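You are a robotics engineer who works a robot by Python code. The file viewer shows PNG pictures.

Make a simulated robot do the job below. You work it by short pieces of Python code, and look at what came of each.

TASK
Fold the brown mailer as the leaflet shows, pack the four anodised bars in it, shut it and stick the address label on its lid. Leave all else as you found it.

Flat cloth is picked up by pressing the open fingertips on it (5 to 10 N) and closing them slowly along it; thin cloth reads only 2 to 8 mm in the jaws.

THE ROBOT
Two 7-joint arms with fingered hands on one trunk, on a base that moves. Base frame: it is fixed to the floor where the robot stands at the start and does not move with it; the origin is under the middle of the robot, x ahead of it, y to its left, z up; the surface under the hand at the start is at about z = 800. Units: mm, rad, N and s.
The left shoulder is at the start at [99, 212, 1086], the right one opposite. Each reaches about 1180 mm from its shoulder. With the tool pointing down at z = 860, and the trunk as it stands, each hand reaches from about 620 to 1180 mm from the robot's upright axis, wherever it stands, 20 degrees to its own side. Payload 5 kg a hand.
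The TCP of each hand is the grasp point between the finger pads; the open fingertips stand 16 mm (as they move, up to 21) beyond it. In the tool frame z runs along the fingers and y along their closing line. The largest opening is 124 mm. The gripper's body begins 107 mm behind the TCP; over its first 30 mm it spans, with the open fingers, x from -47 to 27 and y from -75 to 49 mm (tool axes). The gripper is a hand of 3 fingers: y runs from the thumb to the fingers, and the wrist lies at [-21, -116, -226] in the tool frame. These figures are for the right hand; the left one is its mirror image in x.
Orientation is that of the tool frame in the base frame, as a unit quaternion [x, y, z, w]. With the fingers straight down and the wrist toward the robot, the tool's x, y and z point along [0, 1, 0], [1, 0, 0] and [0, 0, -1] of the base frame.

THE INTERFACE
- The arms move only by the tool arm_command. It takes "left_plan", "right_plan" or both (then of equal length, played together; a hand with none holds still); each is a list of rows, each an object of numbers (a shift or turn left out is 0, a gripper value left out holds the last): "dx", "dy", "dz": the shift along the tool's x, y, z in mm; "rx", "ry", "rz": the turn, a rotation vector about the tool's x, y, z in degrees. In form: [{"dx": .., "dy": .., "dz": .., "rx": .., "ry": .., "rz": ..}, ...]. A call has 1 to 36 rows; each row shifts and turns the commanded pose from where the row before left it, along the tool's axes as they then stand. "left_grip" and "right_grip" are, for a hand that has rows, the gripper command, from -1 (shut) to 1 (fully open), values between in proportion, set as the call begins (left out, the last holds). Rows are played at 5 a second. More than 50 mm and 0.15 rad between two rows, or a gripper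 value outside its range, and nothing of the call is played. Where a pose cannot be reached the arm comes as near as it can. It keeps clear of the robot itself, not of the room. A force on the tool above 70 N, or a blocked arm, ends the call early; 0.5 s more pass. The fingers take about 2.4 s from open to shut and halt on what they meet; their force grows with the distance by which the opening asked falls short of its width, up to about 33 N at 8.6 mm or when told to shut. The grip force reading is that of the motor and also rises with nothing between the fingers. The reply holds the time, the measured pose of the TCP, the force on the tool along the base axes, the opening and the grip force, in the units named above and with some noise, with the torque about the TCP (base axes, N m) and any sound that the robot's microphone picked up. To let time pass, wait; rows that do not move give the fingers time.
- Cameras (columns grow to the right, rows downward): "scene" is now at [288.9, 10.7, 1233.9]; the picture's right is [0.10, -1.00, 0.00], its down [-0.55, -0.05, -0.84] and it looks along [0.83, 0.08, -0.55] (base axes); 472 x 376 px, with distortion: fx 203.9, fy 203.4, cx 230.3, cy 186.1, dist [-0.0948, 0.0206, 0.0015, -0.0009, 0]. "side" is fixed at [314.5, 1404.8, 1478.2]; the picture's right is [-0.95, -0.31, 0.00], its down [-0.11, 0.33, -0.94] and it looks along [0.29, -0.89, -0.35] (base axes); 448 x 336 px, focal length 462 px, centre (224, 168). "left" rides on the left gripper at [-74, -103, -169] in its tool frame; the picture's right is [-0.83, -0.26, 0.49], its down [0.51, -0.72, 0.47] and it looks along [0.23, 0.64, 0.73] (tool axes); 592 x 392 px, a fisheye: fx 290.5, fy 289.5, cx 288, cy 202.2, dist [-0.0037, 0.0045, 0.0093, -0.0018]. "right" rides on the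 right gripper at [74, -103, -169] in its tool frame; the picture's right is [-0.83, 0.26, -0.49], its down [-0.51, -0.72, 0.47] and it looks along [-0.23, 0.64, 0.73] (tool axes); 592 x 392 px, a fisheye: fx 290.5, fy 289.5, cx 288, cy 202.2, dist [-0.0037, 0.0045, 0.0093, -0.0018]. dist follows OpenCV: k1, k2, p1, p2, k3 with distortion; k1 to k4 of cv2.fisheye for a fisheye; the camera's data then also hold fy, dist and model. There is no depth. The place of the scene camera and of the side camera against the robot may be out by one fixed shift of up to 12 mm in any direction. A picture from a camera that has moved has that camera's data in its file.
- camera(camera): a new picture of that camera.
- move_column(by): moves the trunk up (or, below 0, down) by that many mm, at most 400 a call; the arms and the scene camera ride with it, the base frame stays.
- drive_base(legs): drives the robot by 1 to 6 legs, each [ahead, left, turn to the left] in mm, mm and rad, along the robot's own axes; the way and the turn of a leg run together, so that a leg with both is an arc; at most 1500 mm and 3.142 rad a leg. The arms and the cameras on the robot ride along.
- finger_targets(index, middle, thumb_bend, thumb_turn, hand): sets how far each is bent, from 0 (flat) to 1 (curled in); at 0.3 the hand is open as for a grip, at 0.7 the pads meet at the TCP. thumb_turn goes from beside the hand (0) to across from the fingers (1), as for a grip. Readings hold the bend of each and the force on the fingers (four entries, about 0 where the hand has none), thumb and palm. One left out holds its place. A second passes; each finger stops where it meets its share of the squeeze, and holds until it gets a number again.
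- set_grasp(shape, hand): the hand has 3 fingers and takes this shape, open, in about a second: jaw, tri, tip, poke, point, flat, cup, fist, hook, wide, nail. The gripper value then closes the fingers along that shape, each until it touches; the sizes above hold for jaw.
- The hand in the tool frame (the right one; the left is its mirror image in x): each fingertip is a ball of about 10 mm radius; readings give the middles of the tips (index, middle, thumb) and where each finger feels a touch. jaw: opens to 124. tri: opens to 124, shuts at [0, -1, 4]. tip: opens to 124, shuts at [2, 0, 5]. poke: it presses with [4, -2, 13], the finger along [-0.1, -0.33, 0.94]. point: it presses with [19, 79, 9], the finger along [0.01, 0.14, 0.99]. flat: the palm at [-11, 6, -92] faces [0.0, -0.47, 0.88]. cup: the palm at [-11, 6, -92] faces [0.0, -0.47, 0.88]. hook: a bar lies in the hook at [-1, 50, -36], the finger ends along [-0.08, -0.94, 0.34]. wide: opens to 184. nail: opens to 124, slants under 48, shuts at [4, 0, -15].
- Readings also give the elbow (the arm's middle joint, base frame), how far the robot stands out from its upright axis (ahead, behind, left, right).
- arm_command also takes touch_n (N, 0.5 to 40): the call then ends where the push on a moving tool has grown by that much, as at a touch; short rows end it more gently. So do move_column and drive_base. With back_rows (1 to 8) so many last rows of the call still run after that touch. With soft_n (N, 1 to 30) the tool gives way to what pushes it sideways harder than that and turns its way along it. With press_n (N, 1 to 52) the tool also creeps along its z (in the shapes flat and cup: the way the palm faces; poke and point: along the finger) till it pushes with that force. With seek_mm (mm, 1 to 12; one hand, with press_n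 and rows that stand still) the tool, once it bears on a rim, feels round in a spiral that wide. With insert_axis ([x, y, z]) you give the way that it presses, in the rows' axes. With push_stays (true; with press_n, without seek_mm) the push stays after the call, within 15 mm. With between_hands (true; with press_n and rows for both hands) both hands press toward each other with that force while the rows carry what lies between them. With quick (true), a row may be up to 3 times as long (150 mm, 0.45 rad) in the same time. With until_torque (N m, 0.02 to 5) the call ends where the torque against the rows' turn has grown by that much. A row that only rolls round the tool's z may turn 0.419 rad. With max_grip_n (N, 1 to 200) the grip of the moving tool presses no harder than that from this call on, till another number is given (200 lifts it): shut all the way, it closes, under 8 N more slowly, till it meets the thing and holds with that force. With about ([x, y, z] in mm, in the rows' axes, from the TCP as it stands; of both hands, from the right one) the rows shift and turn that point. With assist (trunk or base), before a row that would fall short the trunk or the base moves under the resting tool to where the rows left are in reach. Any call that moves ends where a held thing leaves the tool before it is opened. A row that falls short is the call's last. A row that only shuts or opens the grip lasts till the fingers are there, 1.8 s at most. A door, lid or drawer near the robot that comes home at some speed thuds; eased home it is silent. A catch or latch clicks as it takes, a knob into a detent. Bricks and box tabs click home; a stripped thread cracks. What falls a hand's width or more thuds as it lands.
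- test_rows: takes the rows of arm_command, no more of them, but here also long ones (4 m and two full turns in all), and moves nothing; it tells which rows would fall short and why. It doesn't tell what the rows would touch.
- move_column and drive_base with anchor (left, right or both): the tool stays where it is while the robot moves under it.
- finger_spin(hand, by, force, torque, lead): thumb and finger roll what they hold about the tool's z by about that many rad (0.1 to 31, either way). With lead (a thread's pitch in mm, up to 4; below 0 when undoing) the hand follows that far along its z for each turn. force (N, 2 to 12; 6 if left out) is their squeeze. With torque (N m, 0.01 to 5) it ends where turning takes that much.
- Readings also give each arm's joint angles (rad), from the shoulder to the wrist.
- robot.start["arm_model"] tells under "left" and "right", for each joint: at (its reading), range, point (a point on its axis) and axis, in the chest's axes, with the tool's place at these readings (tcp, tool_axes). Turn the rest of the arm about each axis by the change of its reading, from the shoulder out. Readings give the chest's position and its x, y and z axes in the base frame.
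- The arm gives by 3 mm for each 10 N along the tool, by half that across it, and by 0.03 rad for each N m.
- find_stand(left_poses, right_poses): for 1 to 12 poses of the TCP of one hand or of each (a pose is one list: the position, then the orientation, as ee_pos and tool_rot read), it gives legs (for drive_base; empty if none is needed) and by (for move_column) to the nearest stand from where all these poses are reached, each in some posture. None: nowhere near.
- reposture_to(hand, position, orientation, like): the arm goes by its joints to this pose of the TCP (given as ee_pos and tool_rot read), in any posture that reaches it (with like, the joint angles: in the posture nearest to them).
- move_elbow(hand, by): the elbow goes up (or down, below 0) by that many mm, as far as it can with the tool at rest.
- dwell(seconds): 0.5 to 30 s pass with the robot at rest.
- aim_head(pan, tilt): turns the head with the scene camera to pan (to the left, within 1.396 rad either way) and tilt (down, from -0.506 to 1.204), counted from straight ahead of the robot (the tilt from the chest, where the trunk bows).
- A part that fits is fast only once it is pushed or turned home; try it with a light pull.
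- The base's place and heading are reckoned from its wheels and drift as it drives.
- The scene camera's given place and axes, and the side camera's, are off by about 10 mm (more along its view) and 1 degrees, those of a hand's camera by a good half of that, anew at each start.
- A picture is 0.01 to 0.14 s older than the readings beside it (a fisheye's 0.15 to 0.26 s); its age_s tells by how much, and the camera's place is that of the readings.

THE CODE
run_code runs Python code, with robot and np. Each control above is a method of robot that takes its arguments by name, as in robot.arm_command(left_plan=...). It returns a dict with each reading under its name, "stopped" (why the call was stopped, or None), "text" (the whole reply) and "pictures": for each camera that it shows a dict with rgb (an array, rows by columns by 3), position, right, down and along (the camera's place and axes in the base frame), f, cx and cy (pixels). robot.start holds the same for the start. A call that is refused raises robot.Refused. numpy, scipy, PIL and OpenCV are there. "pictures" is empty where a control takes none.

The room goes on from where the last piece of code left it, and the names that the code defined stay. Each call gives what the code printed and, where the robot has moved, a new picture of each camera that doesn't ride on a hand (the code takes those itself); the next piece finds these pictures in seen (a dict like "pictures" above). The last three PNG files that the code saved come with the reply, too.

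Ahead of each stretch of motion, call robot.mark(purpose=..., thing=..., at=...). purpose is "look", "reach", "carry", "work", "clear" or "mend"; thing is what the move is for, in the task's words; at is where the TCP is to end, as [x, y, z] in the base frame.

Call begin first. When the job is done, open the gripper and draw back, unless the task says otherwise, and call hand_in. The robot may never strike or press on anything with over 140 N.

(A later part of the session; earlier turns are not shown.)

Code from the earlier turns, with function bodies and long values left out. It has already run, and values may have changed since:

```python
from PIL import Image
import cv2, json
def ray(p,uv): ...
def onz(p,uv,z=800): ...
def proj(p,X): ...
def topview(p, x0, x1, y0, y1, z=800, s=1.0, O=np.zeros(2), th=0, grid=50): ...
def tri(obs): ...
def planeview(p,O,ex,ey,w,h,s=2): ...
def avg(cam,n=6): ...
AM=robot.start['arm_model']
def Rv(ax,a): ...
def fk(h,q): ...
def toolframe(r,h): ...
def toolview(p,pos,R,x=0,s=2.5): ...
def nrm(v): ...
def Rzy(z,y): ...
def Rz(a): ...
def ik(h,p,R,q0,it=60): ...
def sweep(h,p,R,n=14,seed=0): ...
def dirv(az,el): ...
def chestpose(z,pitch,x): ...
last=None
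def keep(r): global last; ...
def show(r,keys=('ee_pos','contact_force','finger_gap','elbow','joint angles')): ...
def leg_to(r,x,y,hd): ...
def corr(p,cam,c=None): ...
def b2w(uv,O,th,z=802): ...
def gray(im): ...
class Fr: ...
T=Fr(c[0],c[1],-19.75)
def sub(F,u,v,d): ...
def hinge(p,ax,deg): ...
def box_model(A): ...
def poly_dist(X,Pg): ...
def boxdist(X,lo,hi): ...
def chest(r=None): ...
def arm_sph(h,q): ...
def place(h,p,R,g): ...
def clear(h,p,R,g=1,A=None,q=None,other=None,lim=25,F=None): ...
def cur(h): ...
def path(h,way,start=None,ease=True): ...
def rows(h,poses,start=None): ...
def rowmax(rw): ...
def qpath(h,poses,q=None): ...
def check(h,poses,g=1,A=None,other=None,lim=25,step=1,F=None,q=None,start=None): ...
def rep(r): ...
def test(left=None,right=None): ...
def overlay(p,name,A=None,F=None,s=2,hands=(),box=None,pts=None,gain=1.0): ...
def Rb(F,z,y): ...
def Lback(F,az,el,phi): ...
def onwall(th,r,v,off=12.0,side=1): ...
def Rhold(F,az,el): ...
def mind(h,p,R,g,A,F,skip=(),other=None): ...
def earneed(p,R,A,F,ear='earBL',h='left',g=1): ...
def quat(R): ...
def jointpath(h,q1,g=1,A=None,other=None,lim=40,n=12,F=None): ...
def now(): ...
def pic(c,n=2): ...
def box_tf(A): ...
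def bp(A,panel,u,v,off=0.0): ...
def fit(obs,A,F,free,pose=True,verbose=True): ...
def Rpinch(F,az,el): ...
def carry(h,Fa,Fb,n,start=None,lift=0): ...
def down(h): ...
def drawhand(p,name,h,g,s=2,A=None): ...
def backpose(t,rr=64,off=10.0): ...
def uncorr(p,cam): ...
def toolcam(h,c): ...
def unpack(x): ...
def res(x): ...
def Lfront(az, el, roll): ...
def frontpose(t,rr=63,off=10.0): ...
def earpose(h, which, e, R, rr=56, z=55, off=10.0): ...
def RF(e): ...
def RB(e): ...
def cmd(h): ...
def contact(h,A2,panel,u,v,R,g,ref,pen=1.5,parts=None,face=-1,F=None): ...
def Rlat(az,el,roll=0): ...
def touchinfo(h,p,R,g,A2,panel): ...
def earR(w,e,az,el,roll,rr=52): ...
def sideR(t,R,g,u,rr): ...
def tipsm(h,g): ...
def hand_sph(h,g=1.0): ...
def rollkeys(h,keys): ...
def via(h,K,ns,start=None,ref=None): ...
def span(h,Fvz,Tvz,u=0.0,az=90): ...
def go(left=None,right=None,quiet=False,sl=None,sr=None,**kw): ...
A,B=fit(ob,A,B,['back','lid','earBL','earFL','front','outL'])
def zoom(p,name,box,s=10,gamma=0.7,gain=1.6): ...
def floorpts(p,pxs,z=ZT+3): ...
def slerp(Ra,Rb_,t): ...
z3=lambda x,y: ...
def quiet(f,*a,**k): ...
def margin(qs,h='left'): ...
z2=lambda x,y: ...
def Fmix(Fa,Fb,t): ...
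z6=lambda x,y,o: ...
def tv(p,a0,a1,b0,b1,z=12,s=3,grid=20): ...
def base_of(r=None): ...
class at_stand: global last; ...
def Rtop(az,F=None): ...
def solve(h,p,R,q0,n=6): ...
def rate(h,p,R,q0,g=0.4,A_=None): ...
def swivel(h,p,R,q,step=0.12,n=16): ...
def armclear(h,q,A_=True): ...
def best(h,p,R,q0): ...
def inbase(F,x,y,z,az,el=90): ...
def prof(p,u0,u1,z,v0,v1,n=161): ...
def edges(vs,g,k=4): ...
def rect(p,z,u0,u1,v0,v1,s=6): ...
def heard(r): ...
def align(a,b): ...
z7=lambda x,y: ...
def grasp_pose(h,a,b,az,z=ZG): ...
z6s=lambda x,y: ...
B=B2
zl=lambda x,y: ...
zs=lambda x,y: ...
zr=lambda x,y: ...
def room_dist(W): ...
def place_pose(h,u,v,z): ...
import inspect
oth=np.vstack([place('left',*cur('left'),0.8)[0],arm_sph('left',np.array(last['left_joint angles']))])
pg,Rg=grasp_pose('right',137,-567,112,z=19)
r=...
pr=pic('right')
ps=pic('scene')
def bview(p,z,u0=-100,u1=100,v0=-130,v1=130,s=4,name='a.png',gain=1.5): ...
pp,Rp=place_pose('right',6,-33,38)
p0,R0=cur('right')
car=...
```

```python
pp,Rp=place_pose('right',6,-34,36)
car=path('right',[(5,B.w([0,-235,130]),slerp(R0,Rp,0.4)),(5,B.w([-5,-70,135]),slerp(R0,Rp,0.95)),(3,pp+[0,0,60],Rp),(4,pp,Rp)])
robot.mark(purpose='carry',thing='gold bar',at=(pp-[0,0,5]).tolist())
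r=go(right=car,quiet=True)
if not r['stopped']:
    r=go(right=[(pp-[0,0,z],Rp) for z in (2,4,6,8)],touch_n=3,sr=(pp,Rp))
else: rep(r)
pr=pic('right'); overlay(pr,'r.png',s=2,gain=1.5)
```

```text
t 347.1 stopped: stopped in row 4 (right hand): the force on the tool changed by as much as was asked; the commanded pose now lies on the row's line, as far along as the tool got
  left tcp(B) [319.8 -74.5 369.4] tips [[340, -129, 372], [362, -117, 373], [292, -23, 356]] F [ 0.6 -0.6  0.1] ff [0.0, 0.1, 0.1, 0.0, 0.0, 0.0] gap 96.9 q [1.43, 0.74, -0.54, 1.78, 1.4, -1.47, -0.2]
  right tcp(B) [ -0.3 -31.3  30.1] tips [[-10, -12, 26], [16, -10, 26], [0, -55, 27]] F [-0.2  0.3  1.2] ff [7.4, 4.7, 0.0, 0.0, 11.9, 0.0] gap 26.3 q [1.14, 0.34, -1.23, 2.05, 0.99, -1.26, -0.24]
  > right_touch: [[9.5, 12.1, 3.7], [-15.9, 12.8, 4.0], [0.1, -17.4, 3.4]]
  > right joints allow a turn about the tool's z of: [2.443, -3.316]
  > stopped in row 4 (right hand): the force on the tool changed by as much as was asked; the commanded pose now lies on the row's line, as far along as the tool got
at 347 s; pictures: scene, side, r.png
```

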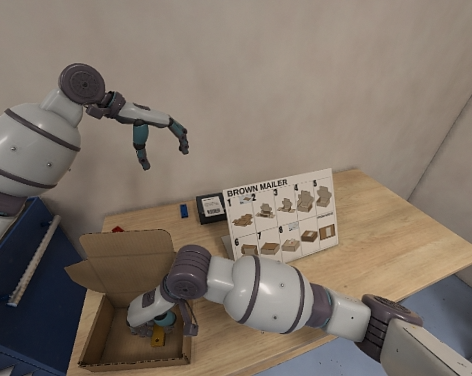

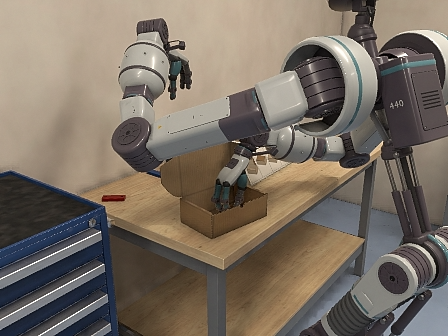

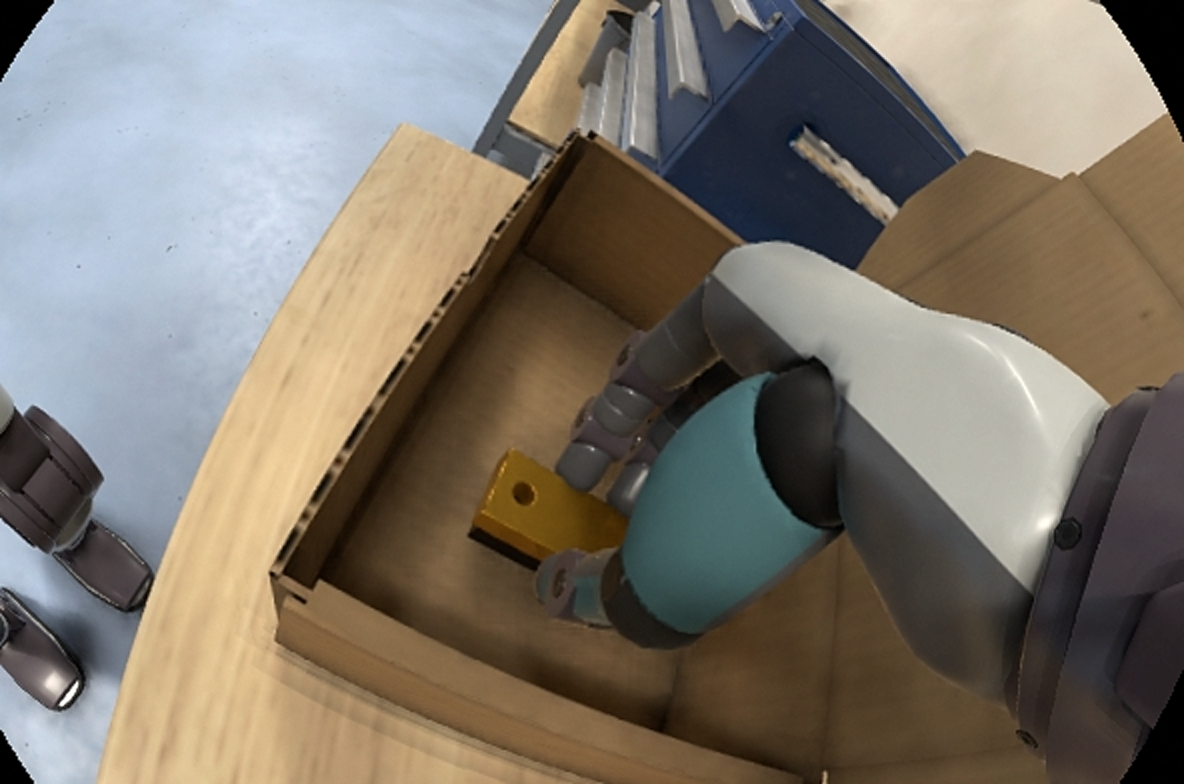

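```python
PG=box_model(A)
pR,RR0=cur('right')
Rw=Rtop(100,B)
out=[(pR,RR0)]*2+path('right',[(4,pR+[0,0,105],None),(6,B.w([0,-235,250]),Rw)])
check('right',out,52/124,A,oth,lim=20)
# blue bar
print(np.round(AM['left']['range'],2).tolist())
Image.fromarray(np.array(tv(ps,560,700,-440,-300,z=12,s=4))).save('a.png')
qL=np.array(last['left_joint angles'])
for az in (-86,-92):
  for z in (110,15):
    R=Rtop(az); p=T.w([630,-359,z])-R@np.array([3.5,29,0])
    b=best('left',p,R,qL); print(az,z,b[1],np.round(b[2],2),clear('left',p,R,96/124,A,b[2],None,40))
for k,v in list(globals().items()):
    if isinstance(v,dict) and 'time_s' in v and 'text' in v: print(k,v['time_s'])
```

```text
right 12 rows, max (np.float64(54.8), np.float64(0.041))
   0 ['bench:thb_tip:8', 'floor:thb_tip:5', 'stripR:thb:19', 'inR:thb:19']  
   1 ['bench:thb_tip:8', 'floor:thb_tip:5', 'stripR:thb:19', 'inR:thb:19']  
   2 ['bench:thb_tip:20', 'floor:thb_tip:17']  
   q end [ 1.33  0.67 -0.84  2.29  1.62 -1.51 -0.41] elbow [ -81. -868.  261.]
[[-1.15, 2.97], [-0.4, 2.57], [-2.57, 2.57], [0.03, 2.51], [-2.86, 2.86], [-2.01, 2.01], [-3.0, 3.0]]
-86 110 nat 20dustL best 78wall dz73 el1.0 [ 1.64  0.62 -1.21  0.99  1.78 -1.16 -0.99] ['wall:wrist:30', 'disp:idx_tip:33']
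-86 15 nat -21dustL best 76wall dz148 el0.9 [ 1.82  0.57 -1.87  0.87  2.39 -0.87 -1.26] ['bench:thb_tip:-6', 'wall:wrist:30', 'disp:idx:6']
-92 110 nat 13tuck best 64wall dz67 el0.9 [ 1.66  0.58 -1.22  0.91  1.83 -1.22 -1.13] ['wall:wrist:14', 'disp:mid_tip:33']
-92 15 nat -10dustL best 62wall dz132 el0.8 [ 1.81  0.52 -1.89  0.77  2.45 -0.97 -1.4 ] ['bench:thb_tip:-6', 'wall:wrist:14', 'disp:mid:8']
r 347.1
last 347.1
at 347 s; pictures: a.png
```

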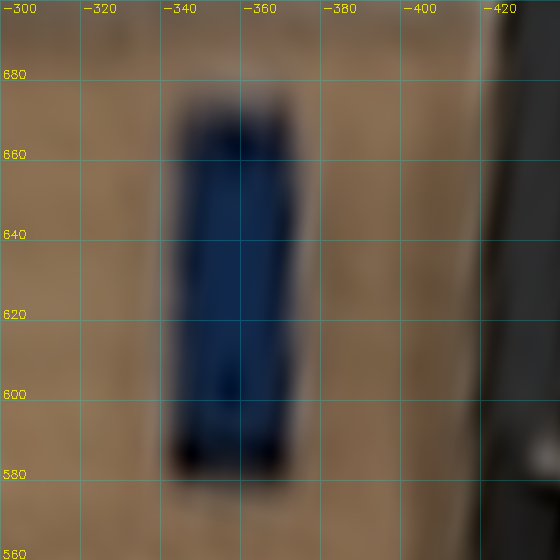

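```python
out=[(pR,RR0)]*2+path('right',[(4,pR+[0,0,105],None),(7,B.w([10,-235,250]),Rw)])
print(rowmax(rows('right',out)))
robot.mark(purpose='clear',thing='gold bar',at=out[-1][0].tolist())
r=go(right=out,right_grip=52/62-1)
Rbl=Rtop(-87); pbl=T.w([628,-358,15])-Rbl@np.array([3.5,29,0])
b=best('left',pbl,Rbl,qL); qlow=b[2]
qpre,e,m=solve('left',pbl+[0,0,95],Rbl,qlow); print(np.round(qlow,2),np.round(qpre,2),armclear('left',qpre),armclear('left',qlow))
othR=np.vstack([place('right',*cur('right'),0.45)[0],arm_sph('right',np.array(last['right_joint angles']))])
jointpath('left',qpre,96/124,A,othR,lim=50)
```

```text
(np.float64(47.5), np.float64(0.036))
t 351.1 stopped: None
  left tcp(B) [319.6 -74.6 369.6] tips [[340, -129, 372], [362, -117, 373], [292, -23, 356]] F [ 0.8 -0.2 -0.7] ff [0.0, 0.0, 0.0, 0.0, 0.1, 0.1] gap 96.9 q [1.43, 0.74, -0.54, 1.78, 1.4, -1.47, -0.2]
  right tcp(B) [  10.9 -237.1  249.5] tips [[-4, -204, 245], [21, -200, 245], [17, -273, 246]] F [-0.1 -0.8  0.4] ff [0.0, 0.0, 0.0, 0.0, 0.0, 0.1] gap 51.5 q [1.33, 0.66, -0.84, 2.27, 1.62, -1.51, -0.43]
  > right joints allow a turn about the tool's z of: [0.873, -2.967]
[ 1.82  0.56 -1.87  0.87  2.39 -0.88 -1.28] [ 1.95  0.62 -1.9   0.99  2.37 -0.92 -1.17] (np.float64(75.19420599794614), 'wall', array([ 928.99009517,  247.74693588, 1260.21708332])) (np.float64(75.26462960155072), 'wall', array([ 919.94191671,  223.67110161, 1202.56418865]))
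   [ 461. -332.  372.] []
   [ 461. -361.  344.] []
   [ 462. -384.  315.] []
   [ 464. -402.  286.] []
   [ 469. -415.  257.] []
   [ 478. -422.  229.] []
   [ 490. -423.  201.] []
   [ 507. -417.  175.] []
   [ 529. -406.  152.] []
   [ 556. -387.  133.] ['disp:mid_tip:42', 'label:idx_tip:46']
   [ 587. -362.  118.] ['wall:wrist:47', 'disp:mid_tip:27']
   [ 623. -329.  110.] ['wall:wrist:29', 'disp:idx_tip:34']
at 351 s; pictures: scene, side
```

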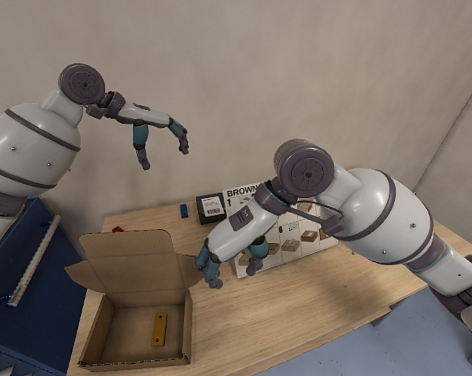

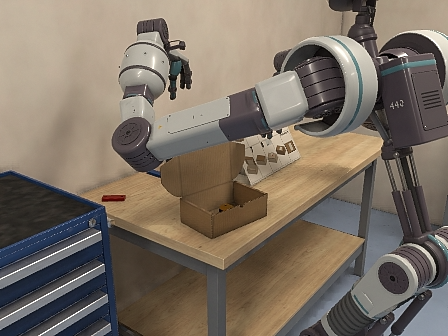

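```python
ppre=pbl+[0,0,150]
qpre,e,m=solve('left',ppre,Rbl,qlow)
sw=swivel('left',ppre,Rbl,qpre)
# choose the least swivel that still clears the lid at the bottom
c=[]
for q in sw:
    ql=qpath('left',[(ppre-[0,0,z],Rbl) for z in (30,60,90,120,150)],q)[-1][0]
    c.append((armclear('left',ql)[0],np.linalg.norm(q-qL),q))
c=[x for x in c if x[0]>70]; qpre=min(c,key=lambda x:x[1])[2]; print(np.round(qpre,2))
jointpath('left',qpre,96/124,A,othR,lim=50,n=8)
robot.mark(purpose='reach',thing='blue bar',at=pbl.tolist())
r=keep(robot.reposture_to(hand='left',position=ppre.tolist(),orientation=list(quat(Rbl)),like=qpre.tolist())); rep(r)
print(armclear('left',np.array(last['left_joint angles'])))
pl=pic('left'); overlay(pl,'l.png',s=2,pts=np.array([T.w([630,-359,12])]))
Image.fromarray(np.array(tv(pl,560,700,-440,-300,z=12,s=4))).save('a.png')
```

```text
[ 1.95  0.66 -1.75  1.03  2.22 -1.01 -1.06]
   [ 461. -332.  372.] []
   [ 467. -366.  337.] []
   [ 475. -390.  300.] []
   [ 489. -403.  264.] []
   [ 510. -404.  231.] []
   [ 539. -393.  201.] []
   [ 577. -368.  178.] []
   [ 623. -329.  165.] ['wall:wrist:29']
t 354.1 stopped: None
  left tcp(B) [478.9 -39.6 164.2] tips [[485, -98, 159], [509, -92, 159], [465, 18, 159]] F [ 0.4 -0.1  0. ] ff [0.0, 0.0, 0.0, 0.1, 0.0, 0.0] gap 96.9 q [1.9, 0.66, -1.64, 1.03, 2.13, -1.05, -1.03]
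  right tcp(B) [  11.  -236.7  249.1] tips [[-4, -203, 244], [21, -199, 244], [18, -273, 245]] F [0.2 0.7 0.6] ff [0.0, 0.0, 0.0, 0.0, 0.0, 0.1] gap 51.5 q [1.33, 0.66, -0.84, 2.27, 1.62, -1.51, -0.42]
(np.float64(75.49068921692617), 'wall', array([ 930.04388686,  266.28512486, 1248.09036156]))
at 354 s; pictures: scene, side, l.png, a.png
```

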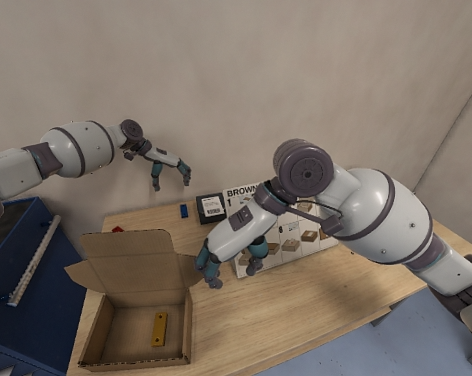

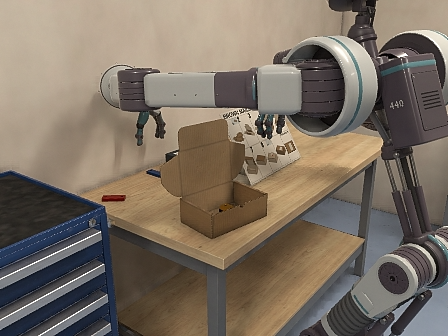

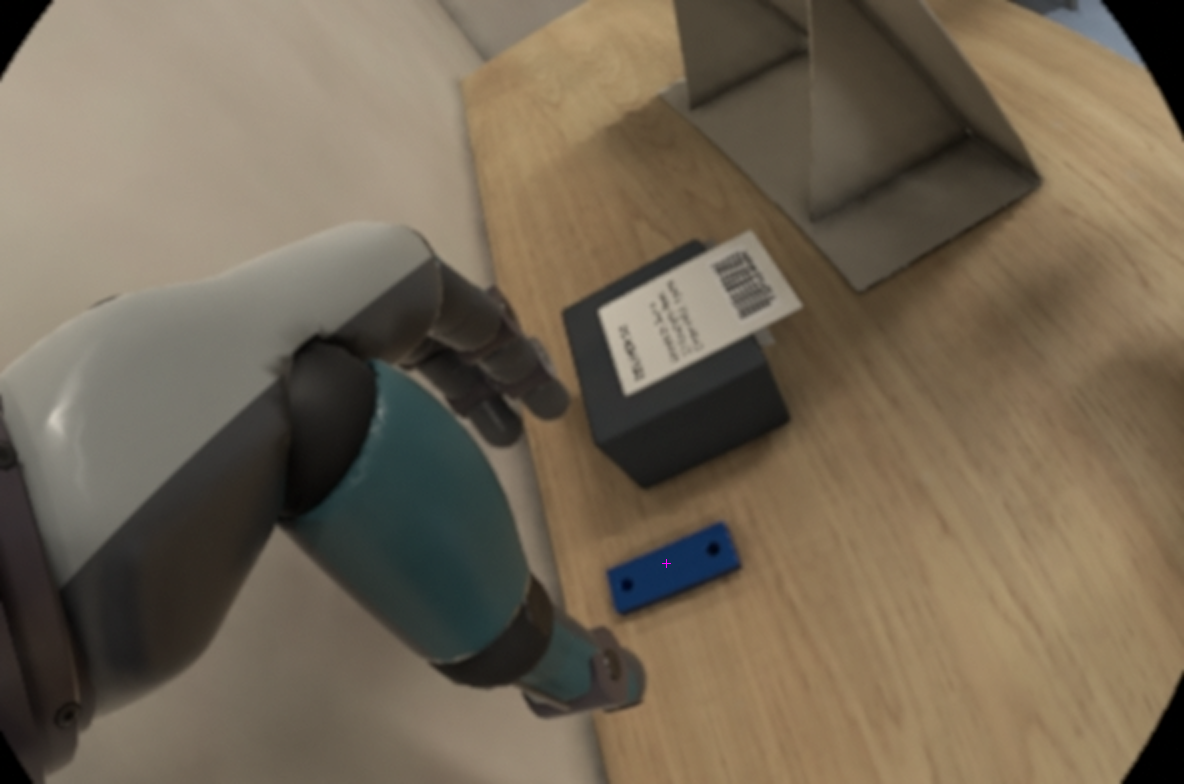

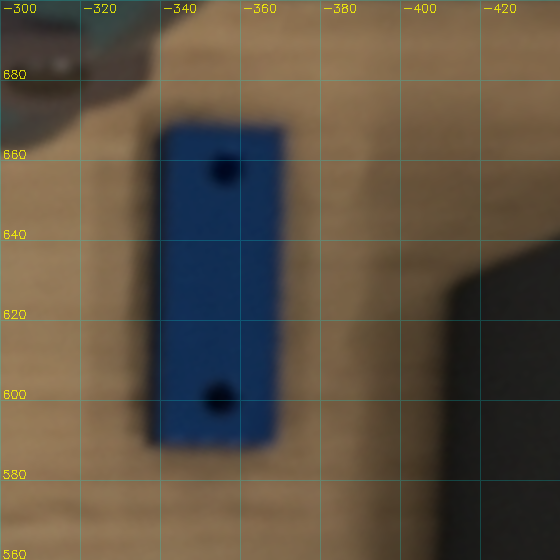

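```python
PLAB=pl
zoom(pl,'z.png',(260,90,420,260),s=6,gamma=0.8,gain=1.3)
Rbl=Rtop(-88); pbl=T.w([628,-356.5,15])-Rbl@np.array([3.5,29,0])
dn=path('left',[(5,pbl+[0,0,55],Rbl)])
check('left',dn,96/124,A,None,lim=40)
r=go(left=dn)
print(armclear('left',np.array(last['left_joint angles'])))
pl=pic('left'); overlay(pl,'l.png',s=2,pts=np.array([T.w([629,-356,12])]))
Image.fromarray(np.array(tv(pl,560,700,-440,-300,z=12,s=4))).save('a.png')
```

```text
left 5 rows, max (np.float64(27.9), np.float64(0.005))
   0 ['wall:wrist:29']  
   1 ['wall:wrist:28']  
   2 ['wall:wrist:27', 'disp:idx_tip:30']  
   3 ['wall:wrist:27', 'disp:idx:18']  
   4 ['wall:wrist:27', 'disp:idx:14']  
   q end [ 1.78  0.62 -1.63  0.94  2.14 -0.99 -1.15] elbow [272.  12. 398.]
t 355.8 stopped: None
  left tcp(B) [480.  -36.9  71.2] tips [[485, -95, 66], [509, -89, 67], [467, 21, 66]] F [-0.8 -0.4  0.8] ff [0.0, 0.1, 0.1, 0.1, 0.0, 0.0] gap 96.9 q [1.78, 0.62, -1.61, 0.94, 2.13, -1.0, -1.15]
  right tcp(B) [  11.1 -236.6  249.2] tips [[-4, -203, 244], [21, -199, 244], [18, -273, 246]] F [-0.4 -0.   0.5] ff [0.1, 0.0, 0.0, 0.0, 0.0, 0.0] gap 51.5 q [1.33, 0.66, -0.84, 2.27, 1.62, -1.52, -0.42]
  > left joints allow a turn about the tool's z of: [0.524, -0.698]
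(np.float64(73.63512988028185), 'wall', array([ 922.73772523,  249.23018961, 1197.01665579]))
at 356 s; pictures: scene, side, z.png, l.png, a.png
```

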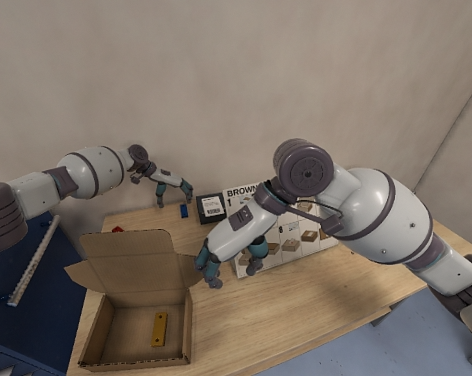

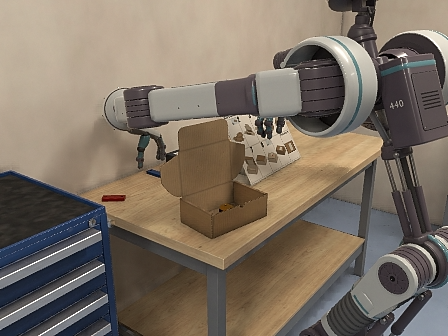

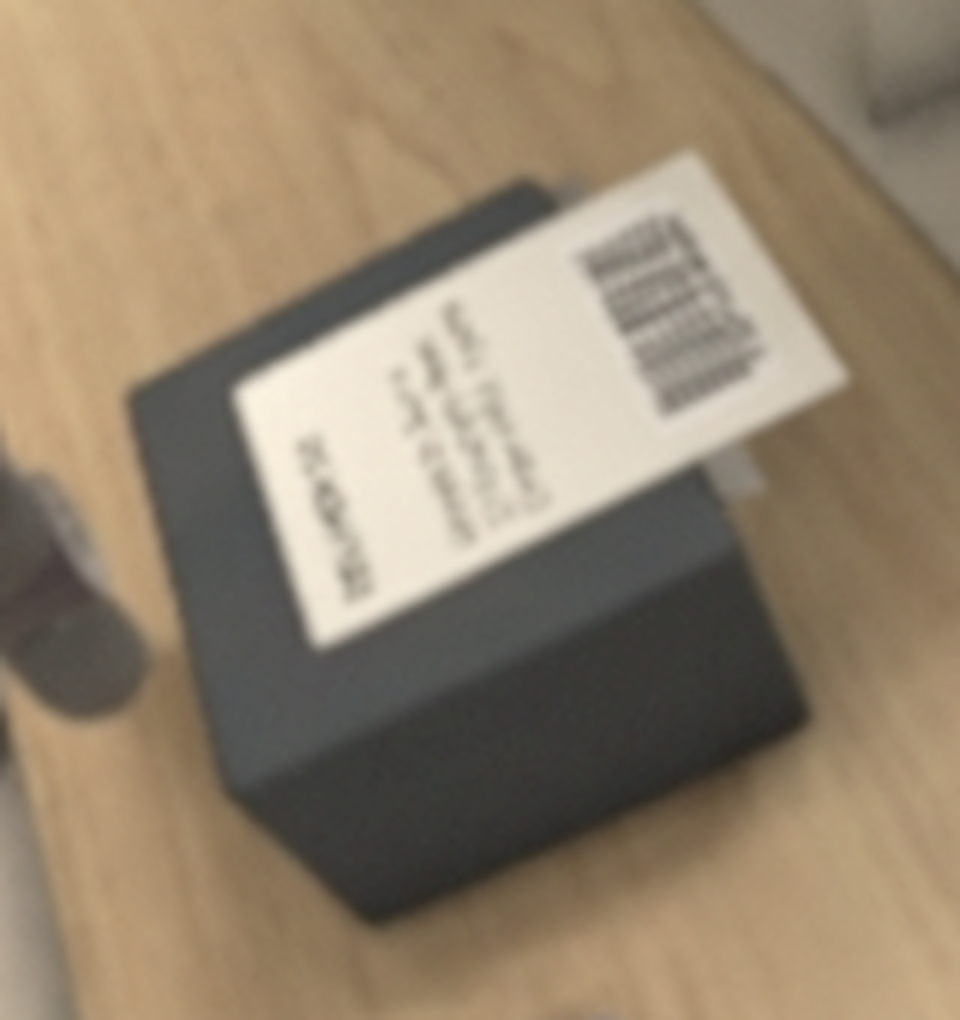

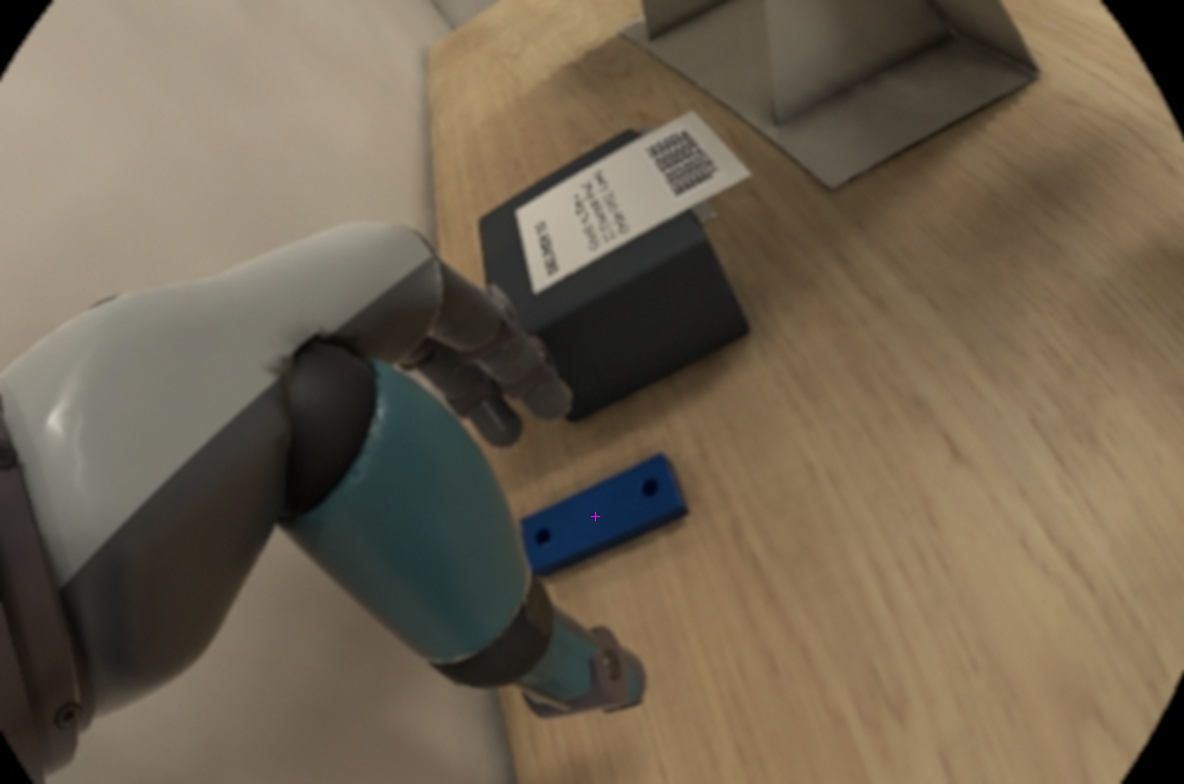

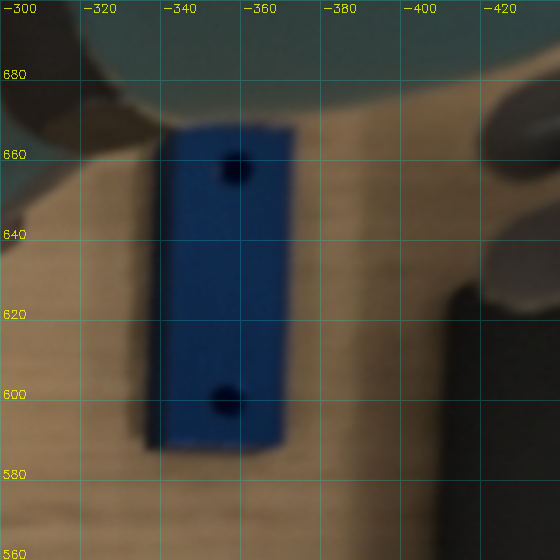

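```python
PLAB2=pl
p0,R0=cur('left'); print(np.round(T.l(np.array(last['left_fingertips'])@R0.T+p0),1))
pbl=T.w([629,-358,15])-Rbl@np.array([3.5,29,0])
print(np.round(T.l(np.array(last['left_fingertips'])@Rbl.T+pbl),1),clear('left',pbl,Rbl,96/124,None,None,None,30))
robot.mark(purpose='reach',thing='blue bar',at=pbl.tolist())
r=go(left=[(pbl+[0,0,z],Rbl) for z in (38,22,10,4,0,-3)],touch_n=4)
pl=pic('left'); overlay(pl,'l.png',s=2)
```

```text
[[ 617.8 -385.7   66.1]
 [ 642.4 -384.9   66.6]
 [ 623.3 -268.2   66. ]]
[[ 618.1 -387.     9.8]
 [ 642.8 -386.1   10.3]
 [ 623.2 -269.5    9.9]] ['bench:thb_tip:-6', 'wall:wrist:26', 'disp:idx:8']
t 359.2 stopped: stopped in row 6 (left hand): the force on the tool changed by as much as was asked; the commanded pose now lies on the row's line, as far along as the tool got
  left tcp(B) [480.2 -36.9  14.9] tips [[486, -95, 10], [509, -90, 10], [467, 21, 10]] F [-0.  -0.1  2.1] ff [0.0, 2.4, 0.1, 0.0, 0.0, 0.0] gap 97.4 q [1.71, 0.58, -1.6, 0.87, 2.14, -0.97, -1.21]
  right tcp(B) [  10.8 -236.9  249.6] tips [[-4, -204, 245], [21, -199, 245], [17, -273, 246]] F [0.  0.7 0.2] ff [0.0, 0.0, 0.1, 0.0, 0.0, 0.1] gap 51.5 q [1.34, 0.66, -0.84, 2.27, 1.62, -1.52, -0.42]
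  > left_touch: [-, [11.3, 58.5, 16.0], -]
  > left joints allow a turn about the tool's z of: [0.524, -0.524]
  > stopped in row 6 (left hand): the force on the tool changed by as much as was asked; the commanded pose now lies on the row's line, as far along as the tool got
at 359 s; pictures: scene, side, l.png
```

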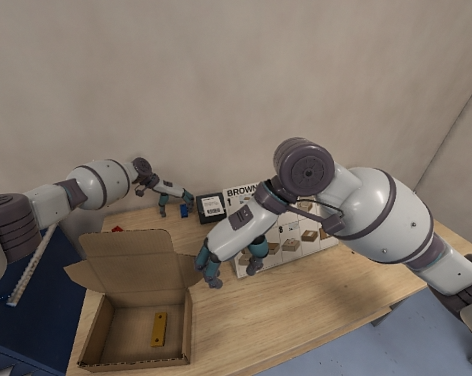

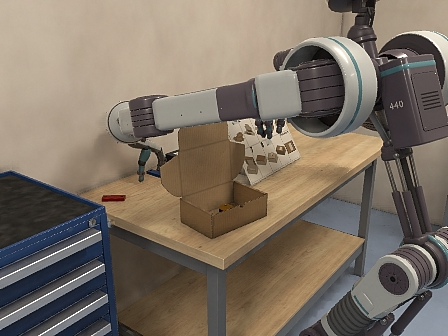

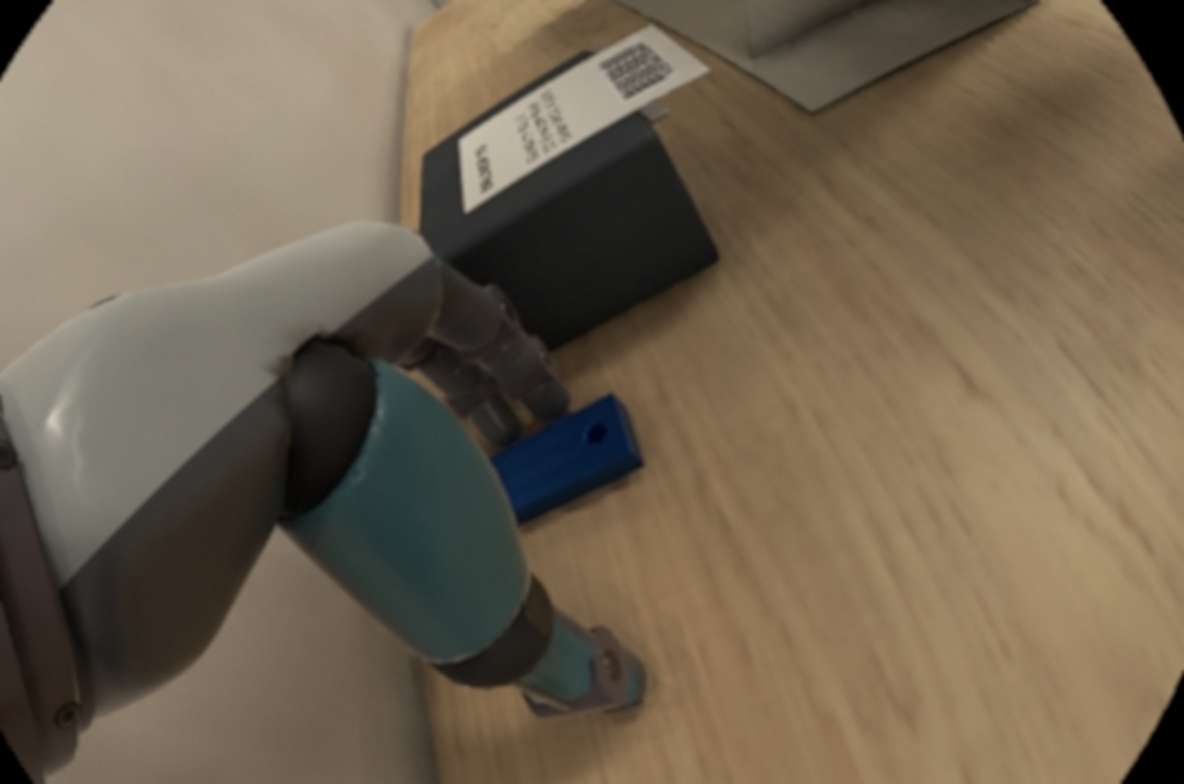

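```python
PLAB3=pl
r=keep(robot.arm_command(left_plan=[{}]*13,left_grip=-1,max_grip_n=14,press_n=2.5)); rep(r)
p0,R0=cur('left')
if 18<r['left_finger_gap']<32 and r['left_finger forces'][4]>5:
    robot.mark(purpose='carry',thing='blue bar',at=place_pose('left',6,33,19)[0].tolist())
    r=go(left=[(p0+[0,0,z],R0) for z in (6,16,32)])
pl=pic('left'); overlay(pl,'l.png',s=2)
```

```text
t 362.7 stopped: None
  left tcp(B) [480.  -36.1  16.7] tips [[476, -53, 11], [501, -56, 12], [473, -9, 13]] F [-0.9 -1.4  2.5] ff [13.6, 3.1, 0.0, 0.1, 13.4, 0.0] gap 25.0 q [1.72, 0.58, -1.6, 0.86, 2.14, -0.97, -1.21]
  right tcp(B) [  10.8 -236.8  249.6] tips [[-4, -204, 245], [21, -199, 245], [18, -273, 246]] F [0.6 0.2 0.1] ff [0.1, 0.0, 0.1, 0.0, 0.1, 0.1] gap 51.5 q [1.34, 0.66, -0.84, 2.27, 1.62, -1.52, -0.42]
  > left_mean force: [-0.45, -0.46, 2.78]
  > left_touch: [[-8.7, 12.4, 8.4], [17.3, 16.2, 4.1], [-2.3, -19.2, 5.0]]
  > right_mean force: [0.06, -0.03, 0.1]
  > left joints allow a turn about the tool's z of: [0.524, -0.524]
t 363.8 stopped: None
  left tcp(B) [480.6 -37.3  46.6] tips [[476, -54, 41], [501, -58, 42], [474, -10, 43]] F [-0.3 -0.4 -0.4] ff [10.2, 3.1, 0.0, 0.1, 13.2, 0.0] gap 24.9 q [1.75, 0.61, -1.59, 0.92, 2.11, -0.99, -1.16]
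  right tcp(B) [  11.3 -236.8  249.3] tips [[-4, -203, 244], [21, -199, 244], [18, -273, 246]] F [ 0.  -0.4  0.6] ff [0.1, 0.0, 0.0, 0.0, 0.0, 0.1] gap 51.5 q [1.34, 0.66, -0.84, 2.27, 1.62, -1.52, -0.42]
  > left_touch: [[-5.4, 10.1, 5.7], [16.6, 16.5, 4.5], [-2.1, -20.9, 3.7]]
  > left joints allow a turn about the tool's z of: [0.524, -0.698]
at 364 s; pictures: scene, side, l.png
```

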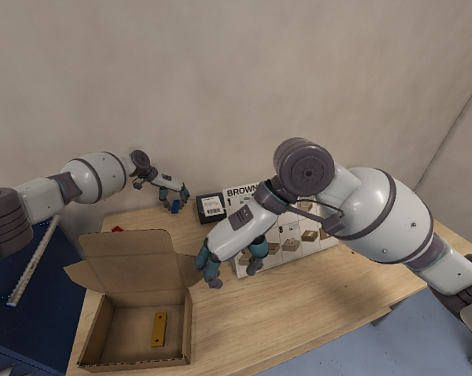

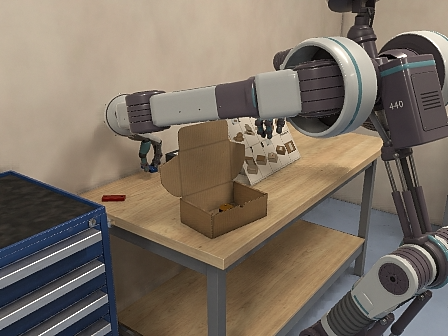

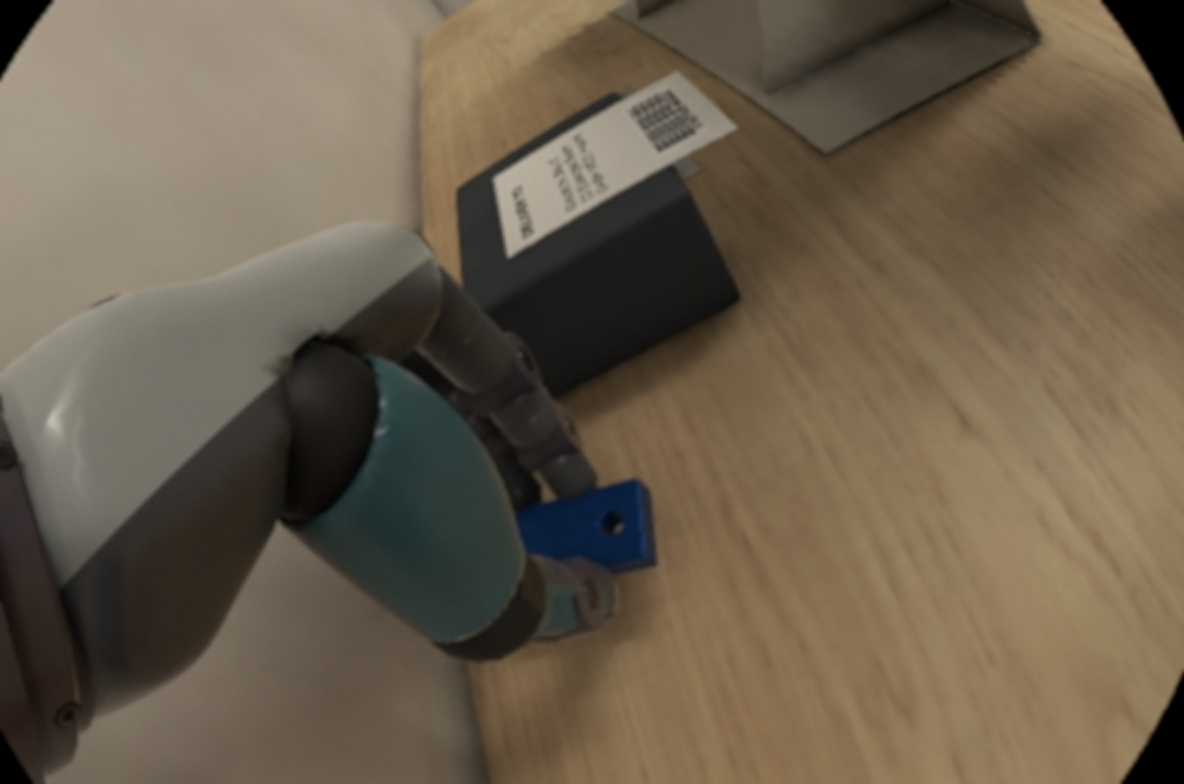

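```python
p0,R0=cur('left')
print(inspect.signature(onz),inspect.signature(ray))
def intool(p,h,px,zt):
    pp,R=cur(h); X=onz(p,px,pp[2]-zt); return np.round((np.ravel(X)-pp)@R,1)
for px in ((612,521),(638,480),(648,560),(520,512)):
    print(intool(pl,'left',(px[0]/2-0.25,px[1]/2-0.25),3.5))
Rp=Rtop(-75,B); c=np.array([2.0,-1.5,0]); pp=B.w([6,36,25])-Rp@c
car=path('left',[(5,B.w([440,0,170]),slerp(R0,Rp,0.1)),(8,B.w([200,165,265]),slerp(R0,Rp,0.6)),(4,B.w([60,185,265]),Rp),(4,B.w([-10,90,205]),Rp),(3,pp+[0,0,95],Rp),(5,pp,Rp)])
qe=check('left',car,28/124,A,othR,lim=35)
test(left=car)
```

```text
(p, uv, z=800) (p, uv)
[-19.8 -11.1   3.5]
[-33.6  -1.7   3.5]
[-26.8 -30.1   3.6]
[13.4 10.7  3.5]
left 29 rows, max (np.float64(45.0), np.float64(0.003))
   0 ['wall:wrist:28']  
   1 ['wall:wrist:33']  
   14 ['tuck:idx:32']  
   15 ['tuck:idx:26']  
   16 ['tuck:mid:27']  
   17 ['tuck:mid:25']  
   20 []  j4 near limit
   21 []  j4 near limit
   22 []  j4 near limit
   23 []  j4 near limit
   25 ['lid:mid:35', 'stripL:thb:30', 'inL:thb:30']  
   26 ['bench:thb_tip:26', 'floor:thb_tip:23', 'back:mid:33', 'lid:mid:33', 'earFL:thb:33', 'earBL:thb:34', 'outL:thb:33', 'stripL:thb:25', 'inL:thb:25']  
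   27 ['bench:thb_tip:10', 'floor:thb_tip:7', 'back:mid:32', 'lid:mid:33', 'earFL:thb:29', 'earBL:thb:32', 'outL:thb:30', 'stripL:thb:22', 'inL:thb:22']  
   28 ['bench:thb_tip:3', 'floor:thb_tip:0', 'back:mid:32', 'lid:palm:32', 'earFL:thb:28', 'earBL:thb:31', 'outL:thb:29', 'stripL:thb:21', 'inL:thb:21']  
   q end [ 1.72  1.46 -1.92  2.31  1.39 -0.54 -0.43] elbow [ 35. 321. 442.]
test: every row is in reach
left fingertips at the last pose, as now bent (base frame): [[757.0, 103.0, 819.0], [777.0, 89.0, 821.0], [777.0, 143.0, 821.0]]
at 364 s; pictures: scene, side
```

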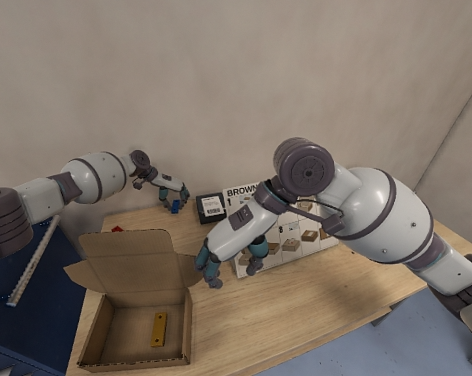

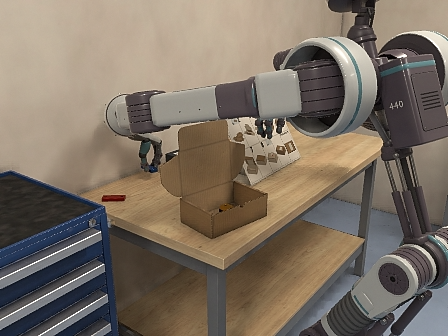

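```python
c=np.array([8.0,-3.7,0]); pp=B.w([6,37,25])-Rp@c
car=path('left',[(5,B.w([440,0,170]),slerp(R0,Rp,0.1)),(8,B.w([200,170,262]),slerp(R0,Rp,0.6)),(4,B.w([70,190,262]),Rp),(4,B.w([2,105,205]),Rp),(3,pp+[0,0,95],Rp),(5,pp,Rp)])
qe=check('left',car,28/124,A,othR,lim=22)
# clearance of the bar itself
mn=1e9
for p,R in car[:-6]:
    pts=np.array([p+R@(c+[np.cos(.26)*s,np.sin(.26)*s,10]) for s in (-41,-20,0,20,41)])
    d=min(poly_dist(B.l(pts),PG[k]).min() for k in PG)-16; mn=min(mn,d)
print('bar clearance',mn)
if mn>15:
    robot.mark(purpose='carry',thing='blue bar',at=(pp-[0,0,6]).tolist())
    r=go(left=car,quiet=True)
    if not r['stopped']: r=go(left=[(pp-[0,0,z],Rp) for z in (2,4,6,8,10)],touch_n=3,sl=(pp,Rp))
    else: rep(r)
    pl=pic('left'); overlay(pl,'l.png',s=2,gain=1.5)
```

```text
left 29 rows, max (np.float64(45.5), np.float64(0.003))
   17 ['tuck:mid:20']  
   21 []  j4 near limit
   22 []  j4 near limit
   23 []  j4 near limit
   27 ['bench:thb_tip:10', 'floor:thb_tip:7']  
   28 ['bench:thb_tip:3', 'floor:thb_tip:0']  
   q end [ 1.71  1.46 -1.92  2.33  1.36 -0.54 -0.41] elbow [ 34. 321. 442.]
bar clearance 9.998043191179416
at 364 s; pictures: none, as the robot has not moved
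```

```python
def barclear(car,c,ang,skip=6):
    o=[]
    for i,(p,R) in enumerate(car[:-skip]):
        pts=np.array([p+R@(c+[np.cos(ang)*s,np.sin(ang)*s,10]) for s in (-30,-15,0,15,30)])
        d={k:poly_dist(B.l(pts),PG[k]).min()-16 for k in PG}; k=min(d,key=d.get); o.append((round(d[k]),k,i))
    return min(o)
car=path('left',[(5,B.w([440,0,170]),slerp(R0,Rp,0.1)),(8,B.w([200,175,265]),slerp(R0,Rp,0.6)),(4,B.w([65,200,268]),Rp),(4,B.w([-5,120,215]),Rp),(3,pp+[0,0,100],Rp),(5,pp,Rp)])
qe=check('left',car,28/124,A,othR,lim=22); bc=barclear(car,c,.26); print(bc)
print(max(q[3] for q,e in qpath('left',car)))
if bc[0]>18:
    robot.mark(purpose='carry',thing='blue bar',at=(pp-[0,0,6]).tolist())
    r=go(left=car,quiet=True)
    if not r['stopped']: r=go(left=[(pp-[0,0,z],Rp) for z in (2,4,6,8,10)],touch_n=3,sl=(pp,Rp))
    else: rep(r)
    pl=pic('left'); overlay(pl,'l.png',s=2,gain=1.5)
```

```text
left 29 rows, max (np.float64(51.1), np.float64(0.003))
   21 []  j4 near limit
   22 []  j4 near limit
   23 []  j4 near limit
   27 ['bench:thb_tip:10', 'floor:thb_tip:7']  
   28 ['bench:thb_tip:3', 'floor:thb_tip:0']  
   q end [ 1.71  1.46 -1.92  2.33  1.36 -0.54 -0.41] elbow [ 34. 321. 442.]
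(29, 'dustL', 18)
2.443216369699173
Traceback (most recent call last):
  File "code174", line 12, in <module>
    r=go(left=car,quiet=True)
  File "code56", line 6, in go
    r=keep(robot.arm_command(**a,**kw))
           ~~~~~~~~~~~~~~~~~^^^^^^^^^^
Refused: row 23 steps farther than a row can; nothing moved
at 364 s; pictures: scene, side
```

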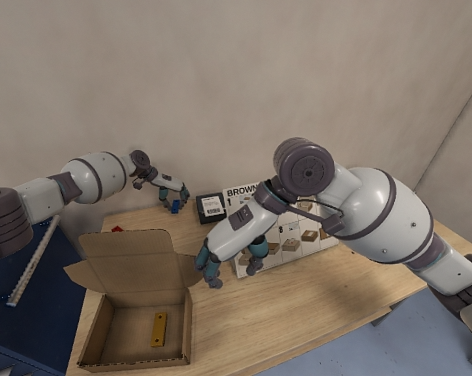

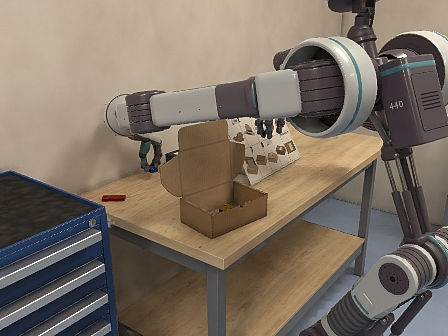

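```python
car=path('left',[(5,B.w([440,0,170]),slerp(R0,Rp,0.1)),(8,B.w([200,175,265]),slerp(R0,Rp,0.6)),(4,B.w([65,200,268]),Rp),(4,B.w([0,120,212]),Rp),(4,pp+[0,0,100],Rp),(5,pp,Rp)])
print(rowmax(rows('left',car)),barclear(car,c,.26))
robot.mark(purpose='carry',thing='blue bar',at=(pp-[0,0,6]).tolist())
r=go(left=car,quiet=True)
if not r['stopped']: r=go(left=[(pp-[0,0,z],Rp) for z in (2,4,6,8,10)],touch_n=3,sl=(pp,Rp))
else: rep(r)
pl=pic('left'); overlay(pl,'l.png',s=2,gain=1.5)
```

```text
(np.float64(45.9), np.float64(0.003)) (26, 'dustL', 18)
t 371.8 stopped: stopped in row 4 (left hand): the force on the tool changed by as much as was asked; the commanded pose now lies on the row's line, as far along as the tool got
  left tcp(B) [-1.4 34.1 19.2] tips [[-5, 17, 15], [19, 16, 15], [-10, 61, 15]] F [-0.   0.2 -0.1] ff [12.3, 2.6, 0.0, 0.0, 14.0, 0.0] gap 24.6 q [1.66, 1.45, -1.88, 2.31, 1.36, -0.53, -0.43]
  right tcp(B) [  11.1 -236.7  249.4] tips [[-4, -203, 244], [21, -199, 244], [18, -273, 246]] F [-0.3  1.  -0.1] ff [0.0, 0.0, 0.0, 0.0, 0.1, 0.1] gap 51.5 q [1.33, 0.66, -0.84, 2.27, 1.62, -1.51, -0.43]
  > left_touch: [[-7.3, 10.3, 6.5], [17.6, 14.6, 4.1], [-3.0, -20.5, 3.8]]
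  > left joints allow a turn about the tool's z of: [3.665, -0.873]
  > stopped in row 4 (left hand): the force on the tool changed by as much as was asked; the commanded pose now lies on the row's line, as far along as the tool got
at 372 s; pictures: scene, side, l.png
```

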